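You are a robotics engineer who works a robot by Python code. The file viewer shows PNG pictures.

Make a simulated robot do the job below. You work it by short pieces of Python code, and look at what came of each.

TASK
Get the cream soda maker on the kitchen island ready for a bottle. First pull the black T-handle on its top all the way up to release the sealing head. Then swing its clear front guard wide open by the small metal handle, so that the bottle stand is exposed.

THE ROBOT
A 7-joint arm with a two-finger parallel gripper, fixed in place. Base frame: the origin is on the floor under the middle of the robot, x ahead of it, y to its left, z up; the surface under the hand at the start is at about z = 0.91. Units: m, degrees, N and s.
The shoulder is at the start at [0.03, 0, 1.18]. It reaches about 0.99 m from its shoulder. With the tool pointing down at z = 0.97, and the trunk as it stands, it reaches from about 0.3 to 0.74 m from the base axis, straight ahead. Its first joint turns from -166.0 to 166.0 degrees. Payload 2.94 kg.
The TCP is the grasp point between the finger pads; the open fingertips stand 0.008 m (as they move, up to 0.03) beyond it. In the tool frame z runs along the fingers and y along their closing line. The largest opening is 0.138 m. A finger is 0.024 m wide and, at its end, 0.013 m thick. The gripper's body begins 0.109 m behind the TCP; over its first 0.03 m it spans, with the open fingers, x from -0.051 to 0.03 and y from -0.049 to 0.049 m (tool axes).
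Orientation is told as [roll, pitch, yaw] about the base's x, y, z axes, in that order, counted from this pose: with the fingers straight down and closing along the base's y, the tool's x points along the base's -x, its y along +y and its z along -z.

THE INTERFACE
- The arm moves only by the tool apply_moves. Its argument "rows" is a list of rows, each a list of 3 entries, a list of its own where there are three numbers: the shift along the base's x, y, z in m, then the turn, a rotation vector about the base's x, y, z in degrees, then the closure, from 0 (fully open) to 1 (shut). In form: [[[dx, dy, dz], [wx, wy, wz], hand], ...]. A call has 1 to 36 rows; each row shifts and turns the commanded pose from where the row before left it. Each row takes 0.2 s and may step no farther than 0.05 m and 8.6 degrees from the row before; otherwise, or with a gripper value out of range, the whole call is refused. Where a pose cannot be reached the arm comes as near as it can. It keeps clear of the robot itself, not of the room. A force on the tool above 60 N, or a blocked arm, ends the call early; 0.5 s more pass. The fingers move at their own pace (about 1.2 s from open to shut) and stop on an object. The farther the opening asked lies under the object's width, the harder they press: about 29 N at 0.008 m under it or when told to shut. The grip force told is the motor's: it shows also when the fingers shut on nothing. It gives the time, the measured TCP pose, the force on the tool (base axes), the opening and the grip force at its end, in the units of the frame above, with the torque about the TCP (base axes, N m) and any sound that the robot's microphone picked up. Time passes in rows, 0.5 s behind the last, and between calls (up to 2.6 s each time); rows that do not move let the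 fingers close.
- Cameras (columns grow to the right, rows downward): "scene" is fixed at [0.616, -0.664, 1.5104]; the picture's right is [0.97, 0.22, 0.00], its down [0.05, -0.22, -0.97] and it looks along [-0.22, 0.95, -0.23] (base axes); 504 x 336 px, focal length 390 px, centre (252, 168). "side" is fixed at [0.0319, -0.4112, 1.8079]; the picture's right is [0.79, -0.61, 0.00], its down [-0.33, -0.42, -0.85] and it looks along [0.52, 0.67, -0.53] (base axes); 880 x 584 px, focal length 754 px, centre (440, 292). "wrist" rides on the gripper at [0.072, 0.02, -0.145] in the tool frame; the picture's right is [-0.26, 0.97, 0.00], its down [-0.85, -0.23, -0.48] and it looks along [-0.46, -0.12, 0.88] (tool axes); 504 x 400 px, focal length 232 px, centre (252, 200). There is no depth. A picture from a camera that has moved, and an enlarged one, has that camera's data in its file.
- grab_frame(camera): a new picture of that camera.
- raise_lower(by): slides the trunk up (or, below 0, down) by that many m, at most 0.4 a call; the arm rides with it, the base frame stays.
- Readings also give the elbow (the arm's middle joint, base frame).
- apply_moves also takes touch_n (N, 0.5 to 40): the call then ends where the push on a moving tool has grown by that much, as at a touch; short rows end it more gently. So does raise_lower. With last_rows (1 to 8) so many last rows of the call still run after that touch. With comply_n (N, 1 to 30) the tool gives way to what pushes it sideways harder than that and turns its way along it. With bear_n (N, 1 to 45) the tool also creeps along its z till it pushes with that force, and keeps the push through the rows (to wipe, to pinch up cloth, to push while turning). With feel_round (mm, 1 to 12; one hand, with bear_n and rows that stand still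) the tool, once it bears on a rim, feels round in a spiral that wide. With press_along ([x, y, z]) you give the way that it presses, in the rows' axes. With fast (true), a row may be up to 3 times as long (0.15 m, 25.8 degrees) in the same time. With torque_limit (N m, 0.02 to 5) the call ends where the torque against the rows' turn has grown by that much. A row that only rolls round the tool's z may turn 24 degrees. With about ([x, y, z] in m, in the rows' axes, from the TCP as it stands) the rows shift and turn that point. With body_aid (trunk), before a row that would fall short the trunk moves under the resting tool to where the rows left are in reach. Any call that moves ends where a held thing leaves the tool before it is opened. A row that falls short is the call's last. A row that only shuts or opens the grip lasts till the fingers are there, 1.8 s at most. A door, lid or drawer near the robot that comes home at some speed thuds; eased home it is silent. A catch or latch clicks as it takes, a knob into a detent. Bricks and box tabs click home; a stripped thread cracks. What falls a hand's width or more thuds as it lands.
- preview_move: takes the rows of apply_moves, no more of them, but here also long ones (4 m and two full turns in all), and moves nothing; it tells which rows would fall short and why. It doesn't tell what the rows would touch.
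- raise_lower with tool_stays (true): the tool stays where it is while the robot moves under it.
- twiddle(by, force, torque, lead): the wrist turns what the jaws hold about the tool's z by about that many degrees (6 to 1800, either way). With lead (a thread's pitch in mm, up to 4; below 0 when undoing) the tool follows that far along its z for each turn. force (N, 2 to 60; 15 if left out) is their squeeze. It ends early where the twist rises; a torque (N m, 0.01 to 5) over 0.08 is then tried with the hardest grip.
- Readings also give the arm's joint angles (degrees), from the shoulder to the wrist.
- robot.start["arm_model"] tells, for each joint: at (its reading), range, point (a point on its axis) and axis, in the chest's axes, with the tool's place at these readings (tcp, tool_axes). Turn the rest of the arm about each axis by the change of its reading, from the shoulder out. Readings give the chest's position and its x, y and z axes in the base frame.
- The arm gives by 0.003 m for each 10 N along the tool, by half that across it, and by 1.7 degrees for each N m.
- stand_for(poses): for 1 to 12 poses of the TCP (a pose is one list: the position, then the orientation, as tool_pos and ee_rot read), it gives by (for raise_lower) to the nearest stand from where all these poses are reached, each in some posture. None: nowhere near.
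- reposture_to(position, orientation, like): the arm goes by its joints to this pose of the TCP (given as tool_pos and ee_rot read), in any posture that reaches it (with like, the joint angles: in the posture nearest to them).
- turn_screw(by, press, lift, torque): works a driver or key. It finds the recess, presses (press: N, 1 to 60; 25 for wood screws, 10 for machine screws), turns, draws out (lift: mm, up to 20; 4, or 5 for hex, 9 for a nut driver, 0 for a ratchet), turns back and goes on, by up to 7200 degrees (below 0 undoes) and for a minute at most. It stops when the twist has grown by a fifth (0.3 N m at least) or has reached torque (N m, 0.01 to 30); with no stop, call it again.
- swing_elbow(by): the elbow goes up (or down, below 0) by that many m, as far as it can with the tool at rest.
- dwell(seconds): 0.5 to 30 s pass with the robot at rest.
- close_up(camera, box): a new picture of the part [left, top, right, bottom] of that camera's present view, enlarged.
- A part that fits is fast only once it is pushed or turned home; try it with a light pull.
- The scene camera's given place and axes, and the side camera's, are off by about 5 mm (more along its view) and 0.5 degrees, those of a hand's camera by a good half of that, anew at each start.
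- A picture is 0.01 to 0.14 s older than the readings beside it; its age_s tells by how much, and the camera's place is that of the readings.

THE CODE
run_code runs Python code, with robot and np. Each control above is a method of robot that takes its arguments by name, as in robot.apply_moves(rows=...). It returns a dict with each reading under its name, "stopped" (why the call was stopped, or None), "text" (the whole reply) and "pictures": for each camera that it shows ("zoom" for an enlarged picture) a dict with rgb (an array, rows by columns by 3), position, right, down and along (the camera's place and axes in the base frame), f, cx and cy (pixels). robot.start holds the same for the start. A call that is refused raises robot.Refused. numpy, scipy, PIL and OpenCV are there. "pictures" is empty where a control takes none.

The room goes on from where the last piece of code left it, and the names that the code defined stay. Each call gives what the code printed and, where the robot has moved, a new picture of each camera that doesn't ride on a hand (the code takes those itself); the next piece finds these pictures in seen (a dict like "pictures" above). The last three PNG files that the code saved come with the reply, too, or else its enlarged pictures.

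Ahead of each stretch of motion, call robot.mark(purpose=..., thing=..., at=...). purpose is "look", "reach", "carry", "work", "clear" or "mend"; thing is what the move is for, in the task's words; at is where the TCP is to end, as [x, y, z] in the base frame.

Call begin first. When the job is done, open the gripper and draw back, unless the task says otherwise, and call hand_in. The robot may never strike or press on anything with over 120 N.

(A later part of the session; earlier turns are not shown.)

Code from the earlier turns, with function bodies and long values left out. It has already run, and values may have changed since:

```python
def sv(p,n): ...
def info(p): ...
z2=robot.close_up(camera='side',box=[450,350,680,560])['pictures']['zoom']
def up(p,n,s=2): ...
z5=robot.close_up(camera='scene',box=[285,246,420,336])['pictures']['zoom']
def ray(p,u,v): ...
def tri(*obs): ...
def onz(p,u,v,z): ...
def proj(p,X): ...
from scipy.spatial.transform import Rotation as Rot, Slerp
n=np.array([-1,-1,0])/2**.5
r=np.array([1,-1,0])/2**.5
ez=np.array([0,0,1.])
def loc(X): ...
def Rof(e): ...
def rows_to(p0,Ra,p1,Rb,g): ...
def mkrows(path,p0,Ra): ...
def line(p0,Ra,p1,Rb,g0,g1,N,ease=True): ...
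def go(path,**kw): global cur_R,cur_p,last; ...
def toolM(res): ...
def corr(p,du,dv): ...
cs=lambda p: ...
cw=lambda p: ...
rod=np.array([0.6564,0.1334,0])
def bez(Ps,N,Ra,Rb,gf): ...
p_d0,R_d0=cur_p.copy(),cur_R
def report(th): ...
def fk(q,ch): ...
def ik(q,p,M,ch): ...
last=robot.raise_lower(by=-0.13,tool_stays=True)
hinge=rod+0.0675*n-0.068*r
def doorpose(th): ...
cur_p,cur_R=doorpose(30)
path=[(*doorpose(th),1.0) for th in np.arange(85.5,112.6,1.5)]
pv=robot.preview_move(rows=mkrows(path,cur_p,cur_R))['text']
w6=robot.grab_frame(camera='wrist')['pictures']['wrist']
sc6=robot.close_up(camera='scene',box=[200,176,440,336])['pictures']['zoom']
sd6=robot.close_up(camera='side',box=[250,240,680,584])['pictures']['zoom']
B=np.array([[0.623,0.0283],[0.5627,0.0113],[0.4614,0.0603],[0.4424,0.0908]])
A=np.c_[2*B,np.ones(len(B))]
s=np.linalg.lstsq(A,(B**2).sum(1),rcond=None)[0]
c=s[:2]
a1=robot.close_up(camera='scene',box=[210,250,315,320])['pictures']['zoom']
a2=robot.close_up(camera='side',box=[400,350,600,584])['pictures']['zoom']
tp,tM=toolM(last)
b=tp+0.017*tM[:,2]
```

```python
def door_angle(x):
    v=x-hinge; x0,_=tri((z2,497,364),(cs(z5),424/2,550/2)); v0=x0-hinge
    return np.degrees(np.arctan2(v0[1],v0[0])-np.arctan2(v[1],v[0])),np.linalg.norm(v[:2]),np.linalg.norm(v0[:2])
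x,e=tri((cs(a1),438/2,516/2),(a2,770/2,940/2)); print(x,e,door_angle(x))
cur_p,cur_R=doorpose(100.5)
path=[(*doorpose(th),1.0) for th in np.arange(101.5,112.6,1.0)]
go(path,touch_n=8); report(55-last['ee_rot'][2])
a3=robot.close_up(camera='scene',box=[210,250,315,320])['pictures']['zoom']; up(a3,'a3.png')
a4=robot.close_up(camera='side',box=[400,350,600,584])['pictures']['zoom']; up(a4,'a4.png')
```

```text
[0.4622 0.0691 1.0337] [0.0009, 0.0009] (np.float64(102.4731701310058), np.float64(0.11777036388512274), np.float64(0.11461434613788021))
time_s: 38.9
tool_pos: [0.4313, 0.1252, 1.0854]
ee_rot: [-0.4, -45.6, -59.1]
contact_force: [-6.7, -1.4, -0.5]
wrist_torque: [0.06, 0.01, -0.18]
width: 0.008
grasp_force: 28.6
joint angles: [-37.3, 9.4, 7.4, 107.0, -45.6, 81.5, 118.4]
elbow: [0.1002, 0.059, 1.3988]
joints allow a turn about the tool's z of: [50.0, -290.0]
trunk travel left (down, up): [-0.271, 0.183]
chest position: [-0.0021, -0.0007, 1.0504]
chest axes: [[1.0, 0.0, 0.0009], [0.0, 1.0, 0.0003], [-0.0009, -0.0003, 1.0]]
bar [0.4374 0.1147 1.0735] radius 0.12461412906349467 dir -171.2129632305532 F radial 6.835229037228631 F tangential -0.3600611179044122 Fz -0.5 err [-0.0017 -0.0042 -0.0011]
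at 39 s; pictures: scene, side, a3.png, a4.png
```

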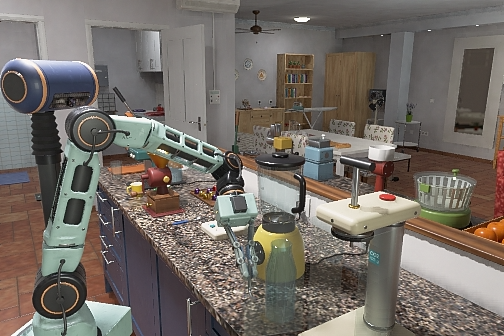

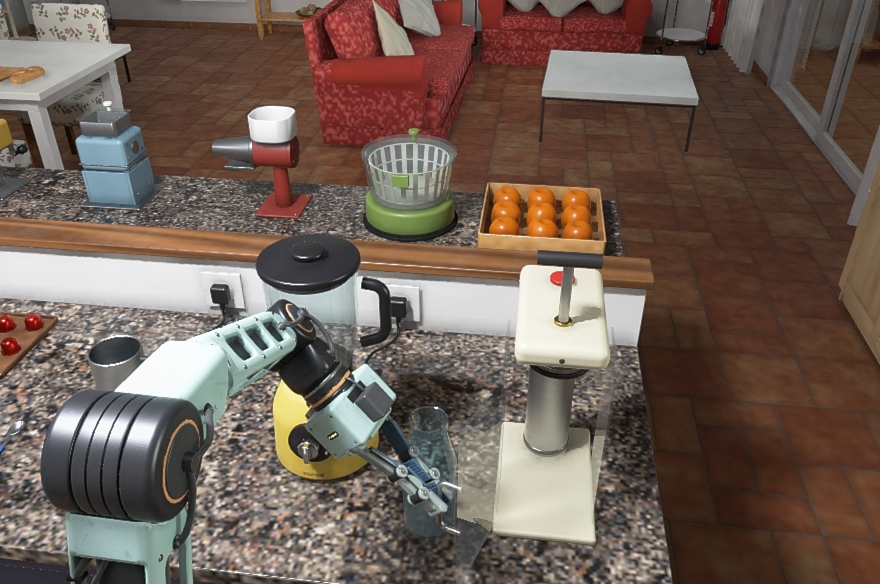

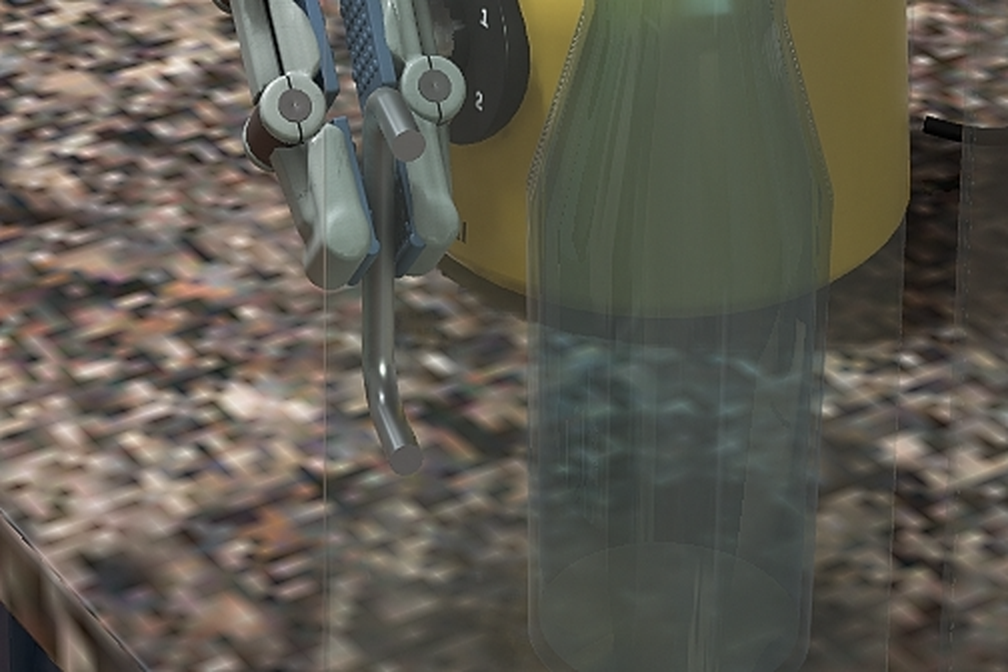

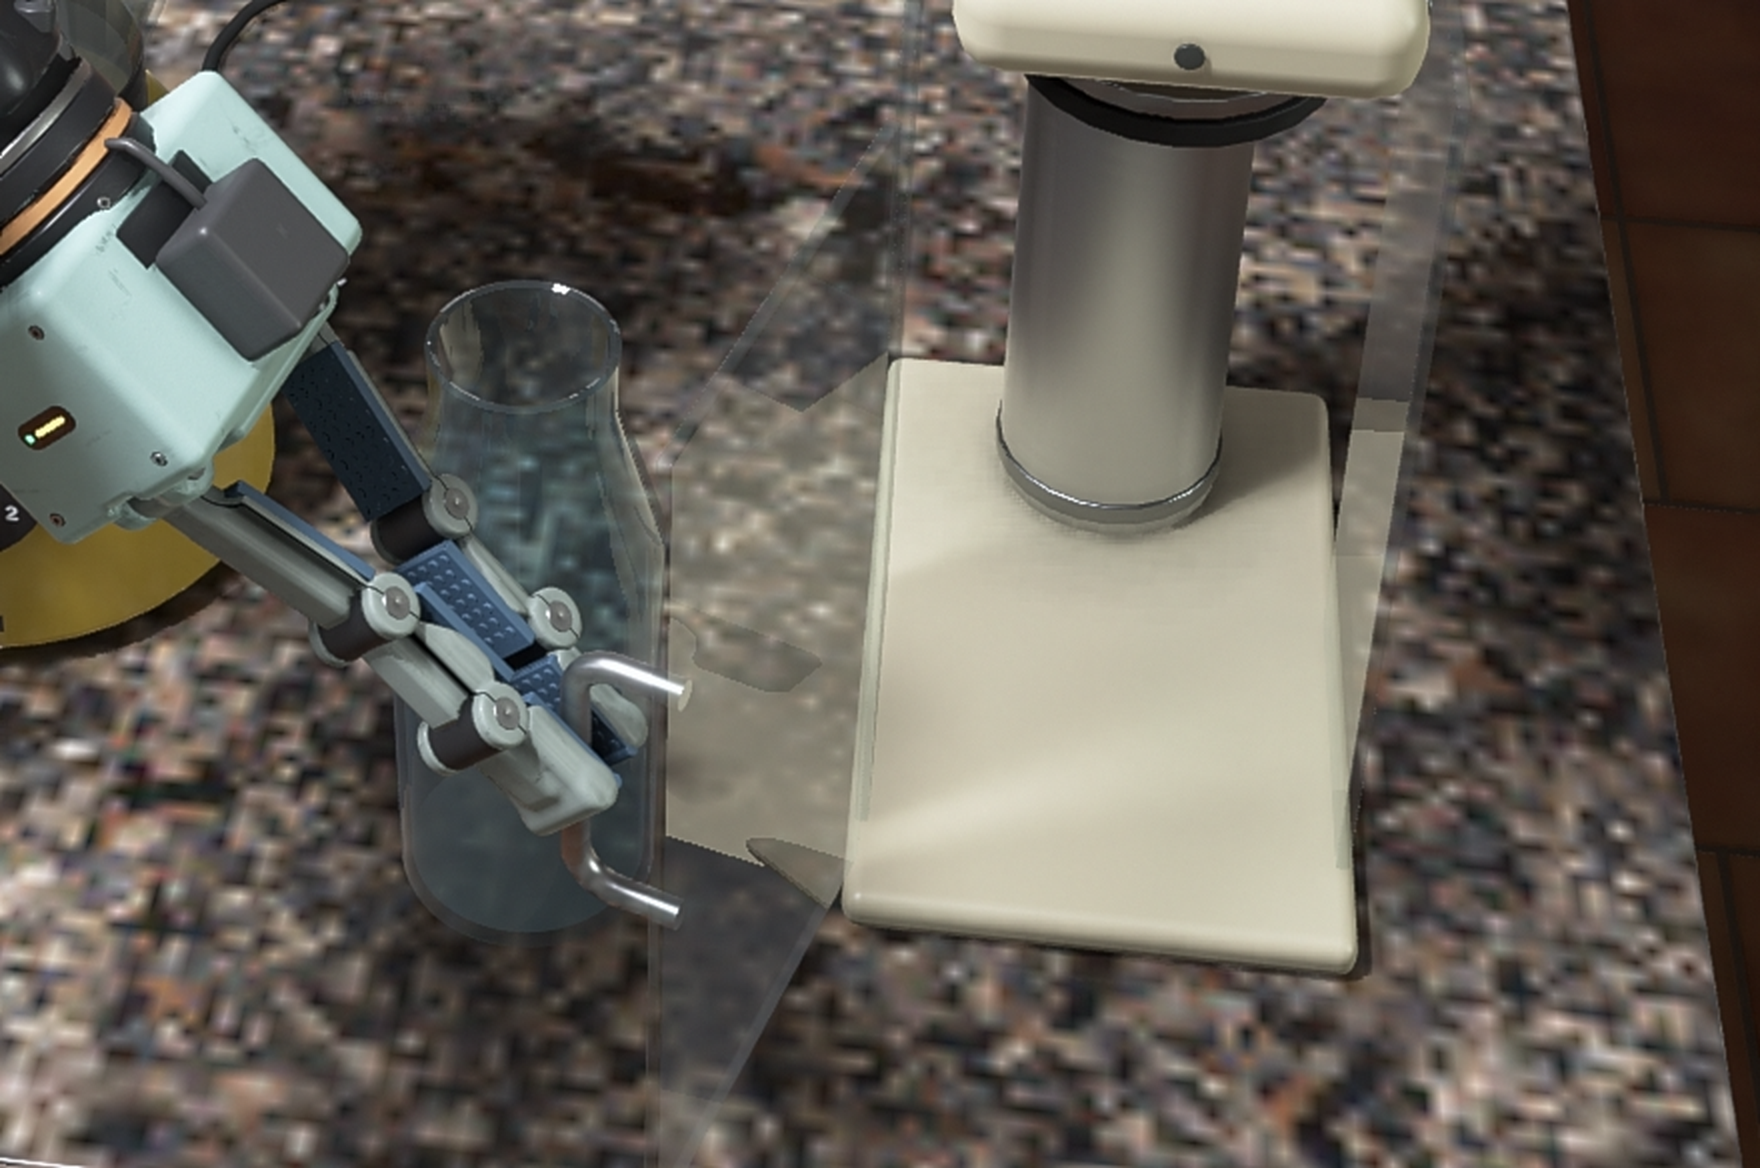

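```python
x,e=tri((cs(a3),406/2,460/2),(a4,678/2,915/2)); print(x,e,door_angle(x))
h2=np.array([0.5606,0.136,0]); tp,tM=toolM(last); b=tp+0.017*tM[:,2]
path=[]
for i in range(1,14):
    v=Rot.from_euler('z',-i,degrees=True).apply(b-h2); u=v*[1,1,0]; u/=np.linalg.norm(u)
    path.append((cur_p+(h2+v+u*0.002*min(1,i/3)-b),cur_R,1.0))
robot.mark(purpose='work',thing='clear front guard, by its small metal handle',at=[float(x) for x in tp+path[-1][0]-cur_p])
go(path,touch_n=8); report(55-last['ee_rot'][2])
a5=robot.close_up(camera='scene',box=[210,250,315,320])['pictures']['zoom']; up(a5,'a5.png')
a6=robot.close_up(camera='side',box=[400,350,600,584])['pictures']['zoom']; up(a6,'a6.png')
```

```text
[0.4497 0.0907 1.0325] [0.0014, 0.0014] (np.float64(114.58105225528804), np.float64(0.11892894190189854), np.float64(0.11461434613788021))
time_s: 42.0
tool_pos: [0.4276, 0.1532, 1.0863]
ee_rot: [-0.2, -45.6, -59.1]
contact_force: [-4.3, -4.5, -0.3]
wrist_torque: [0.01, 0.0, -0.15]
width: 0.008
grasp_force: 28.4
joint angles: [-39.3, 12.0, 8.8, 103.7, -45.0, 84.3, 120.2]
elbow: [0.109, 0.0721, 1.3966]
joints allow a turn about the tool's z of: [50.0, -290.0]
trunk travel left (down, up): [-0.271, 0.183]
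chest position: [-0.0018, -0.0008, 1.0504]
chest axes: [[1.0, 0.0, 0.0005], [0.0, 1.0, 0.0004], [-0.0005, -0.0004, 1.0]]
bar [0.4338 0.1427 1.0744] radius 0.12711906720300237 dir 175.9428098051489 F radial 3.970839138660907 F tangential -4.79295697194109 Fz -0.3 err [-0.0054  0.0238 -0.0002]
at 42 s; pictures: scene, side, a5.png, a6.png
```

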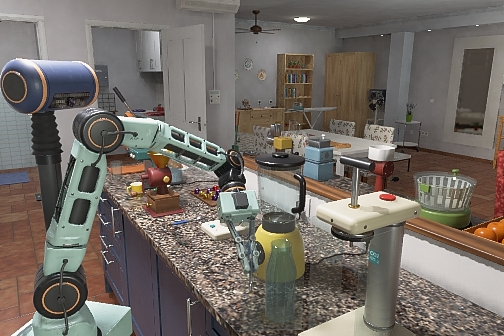

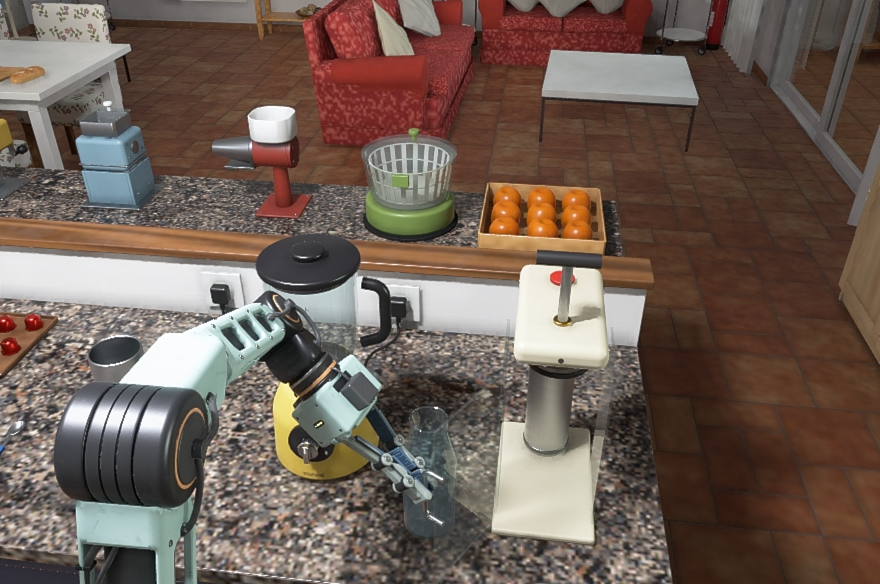

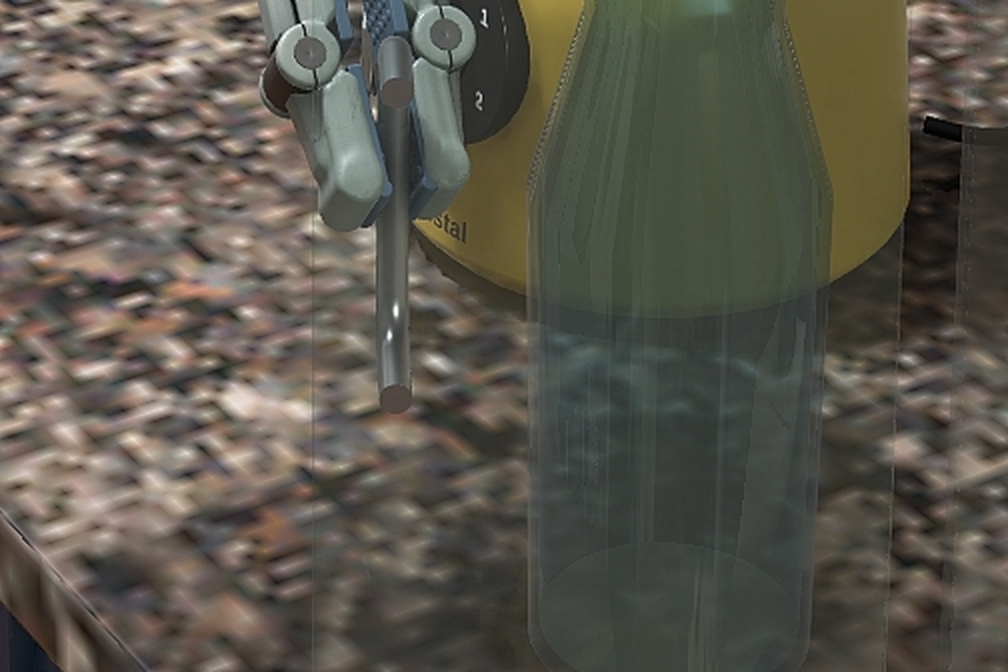

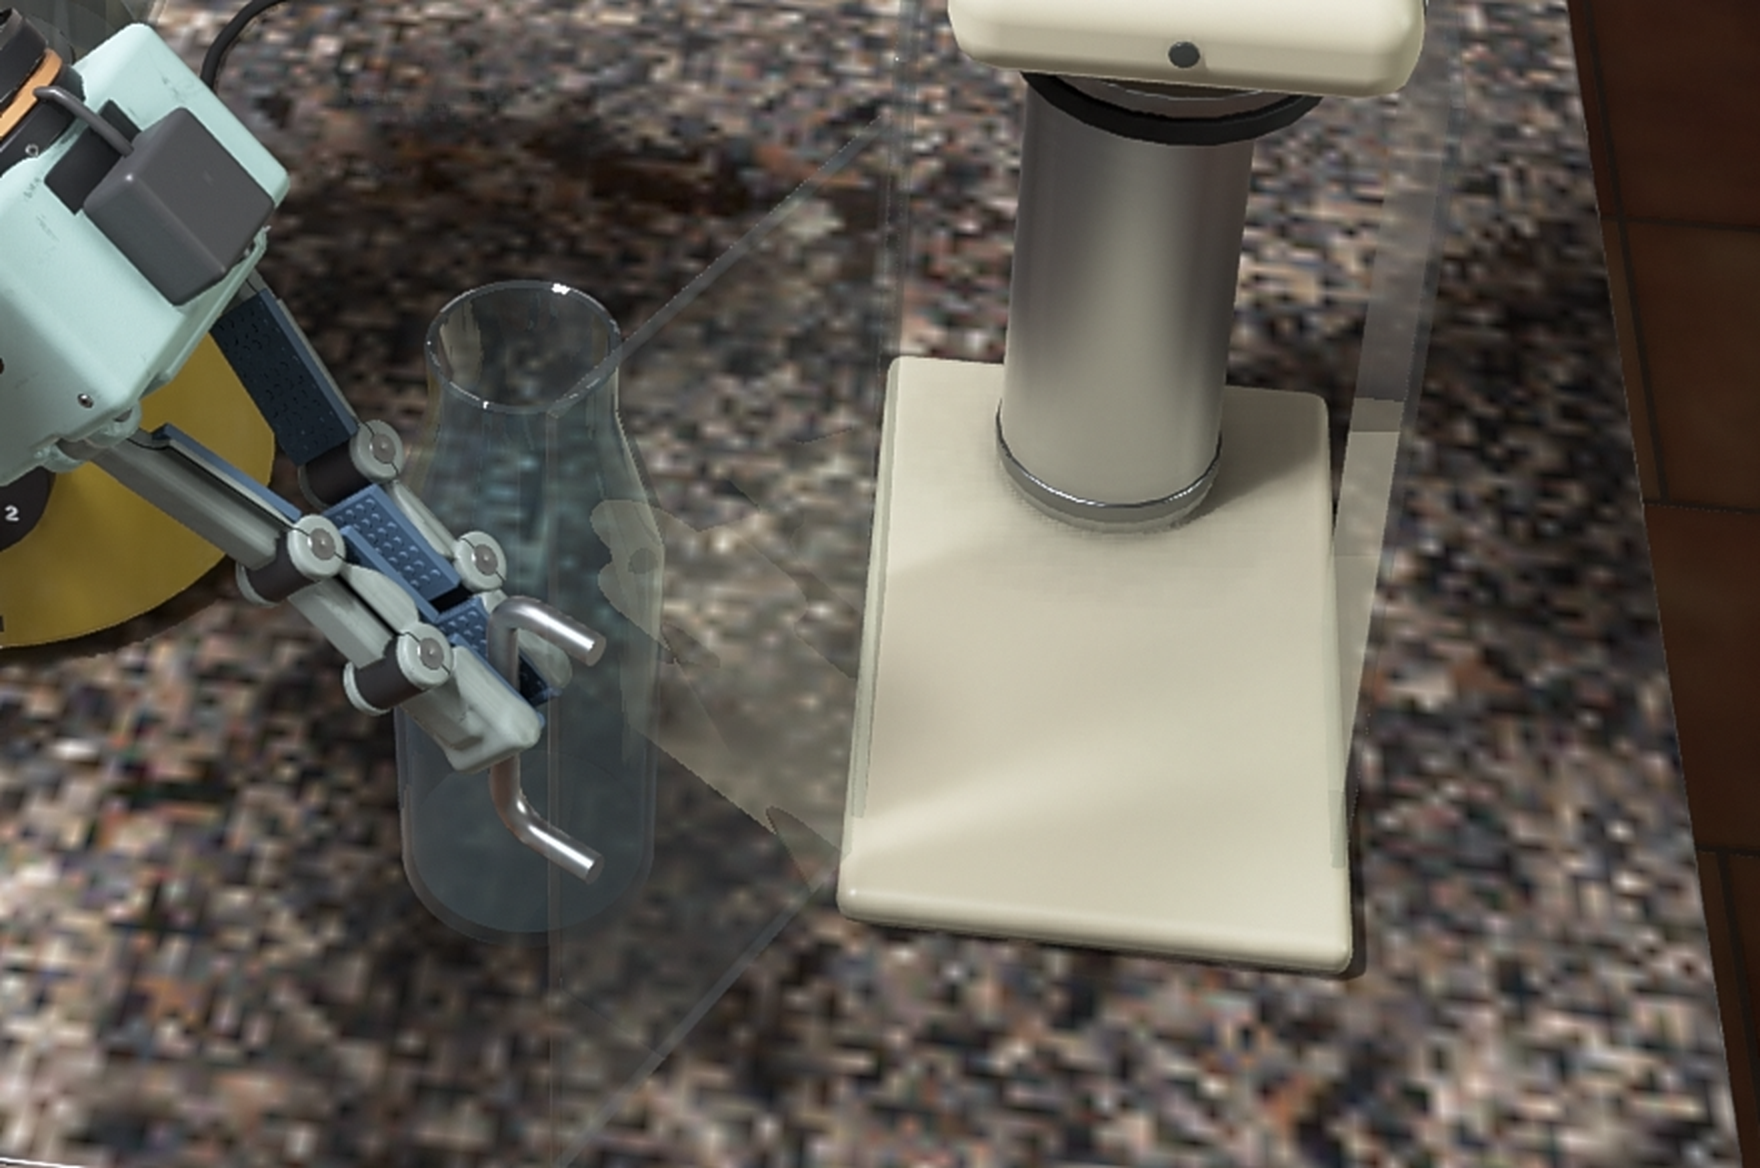

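```python
tp,tM=toolM(last); az=tM[:,2]; b=tp+0.017*az
end=cur_p+np.array([-0.085,0.045,0.085])
path=[(cur_p,cur_R,0.84)]+bez([cur_p,cur_p-0.05*az,cur_p-0.085*az,end],10,cur_R,cur_R,lambda s:0.84*(1-np.clip((s-0.3)/0.7,0,1)))
for p,R,g in path: print(tM.T@(p-cur_p),round(g,2))
pv=robot.preview_move(rows=mkrows(path,cur_p,cur_R))['text']; print(pv)
if 'every row is in reach' in pv:
    robot.mark(purpose='clear',thing='small metal handle of the clear front guard',at=[float(x) for x in tp+end-cur_p])
    go(path)
f1=robot.close_up(camera='scene',box=[290,150,440,270])['pictures']['zoom']; up(f1,'f1.png')
f2=robot.close_up(camera='side',box=[400,350,600,584])['pictures']['zoom']; up(f2,'f2.png')
f3=robot.close_up(camera='scene',box=[210,250,315,320])['pictures']['zoom']; up(f3,'f3.png')
```

```text
[0. 0. 0.] 0.84
[-0.     -0.     -0.0038] 0.84
[-0.     -0.     -0.0141] 0.84
[-0.     -0.0005 -0.0294] 0.84
[-0.0001 -0.0022 -0.0478] 0.78
[-0.0004 -0.0069 -0.0673] 0.6
[-0.001  -0.0158 -0.0853] 0.42
[-0.0017 -0.0274 -0.0997] 0.26
[-0.0024 -0.0388 -0.1098] 0.12
[-0.003  -0.0471 -0.1159] 0.03
[-0.0032 -0.0502 -0.1181] 0.0
every row is in reach
time_s: 45.3
tool_pos: [0.3443, 0.1991, 1.1694]
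ee_rot: [0.6, -45.2, -59.5]
contact_force: [-0.2, 0.4, 0.3]
wrist_torque: [0.0, 0.0, -0.01]
width: 0.1378
grasp_force: 0.2
joint angles: [-46.8, 6.4, 14.0, 96.3, -40.5, 101.2, 120.9]
elbow: [0.0735, 0.0587, 1.4067]
joints allow a turn about the tool's z of: [50.0, -290.0]
trunk travel left (down, up): [-0.271, 0.183]
chest position: [-0.0014, -0.0005, 1.0504]
chest axes: [[1.0, 0.0, 0.0], [0.0, 1.0, 0.0], [0.0, 0.0, 1.0]]
at 45 s; pictures: scene, side, f1.png, f2.png, f3.png
```

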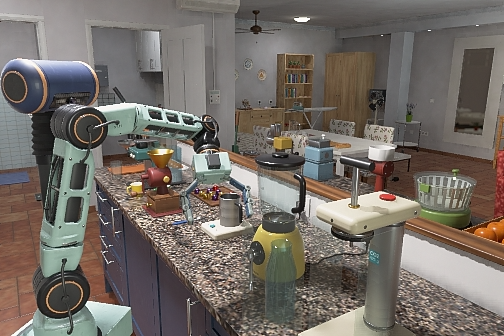

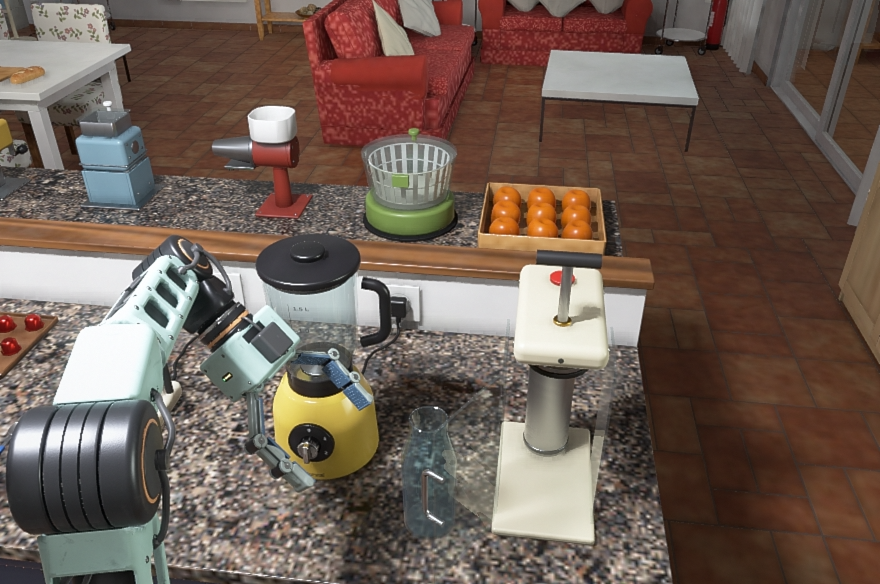

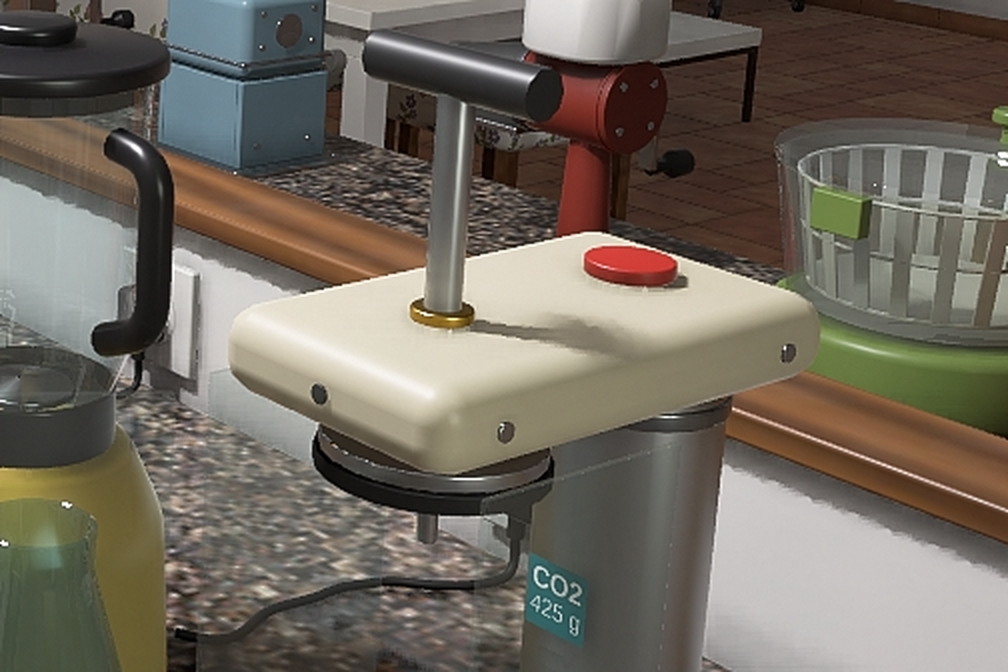

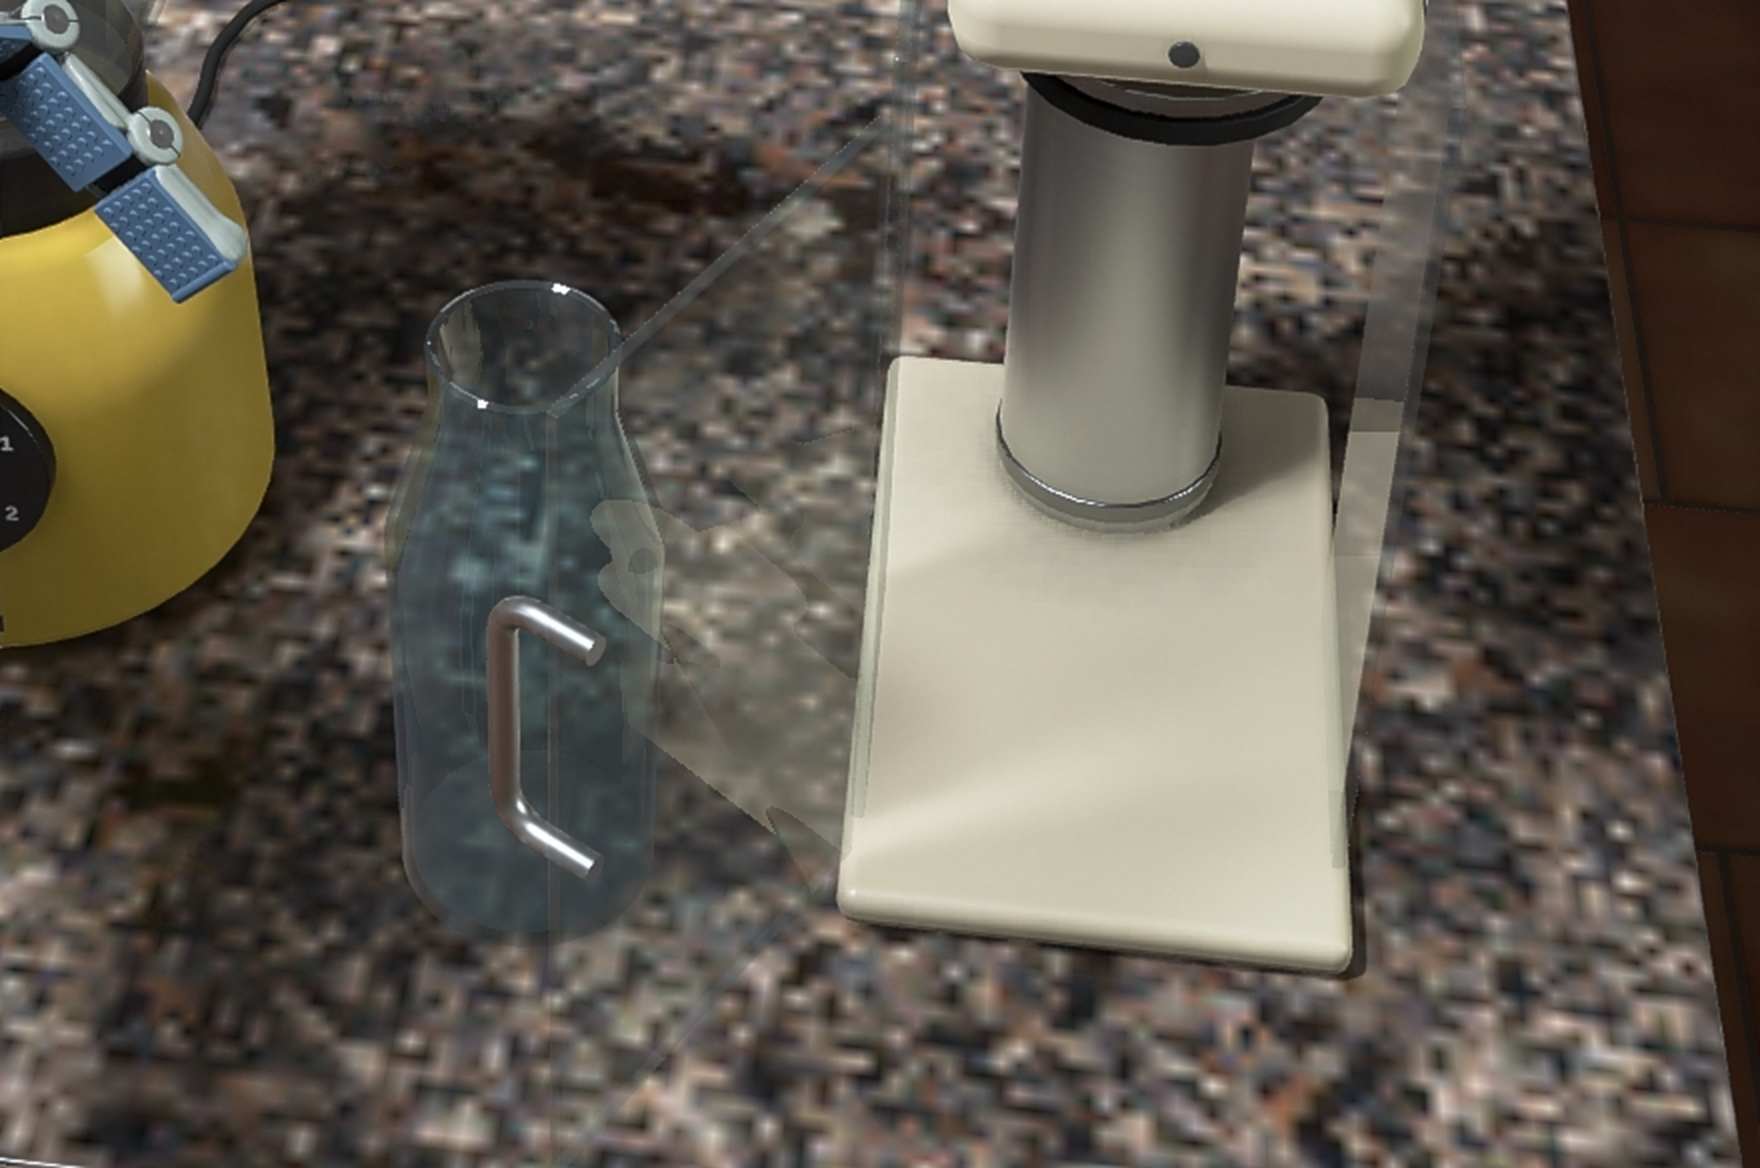

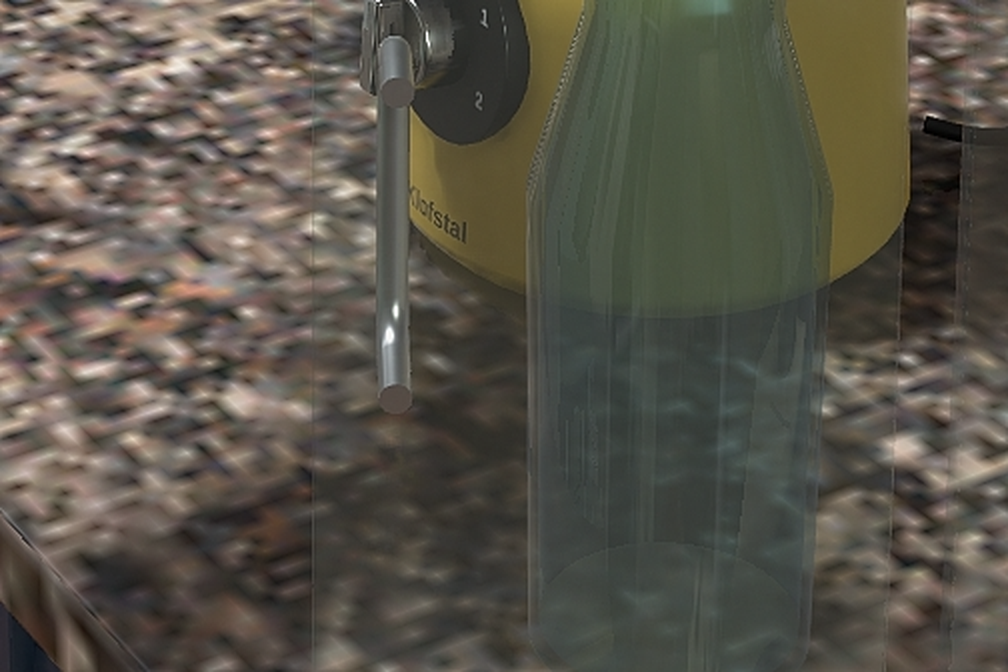

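Request:
hand_in()

```text
Handed in.
```

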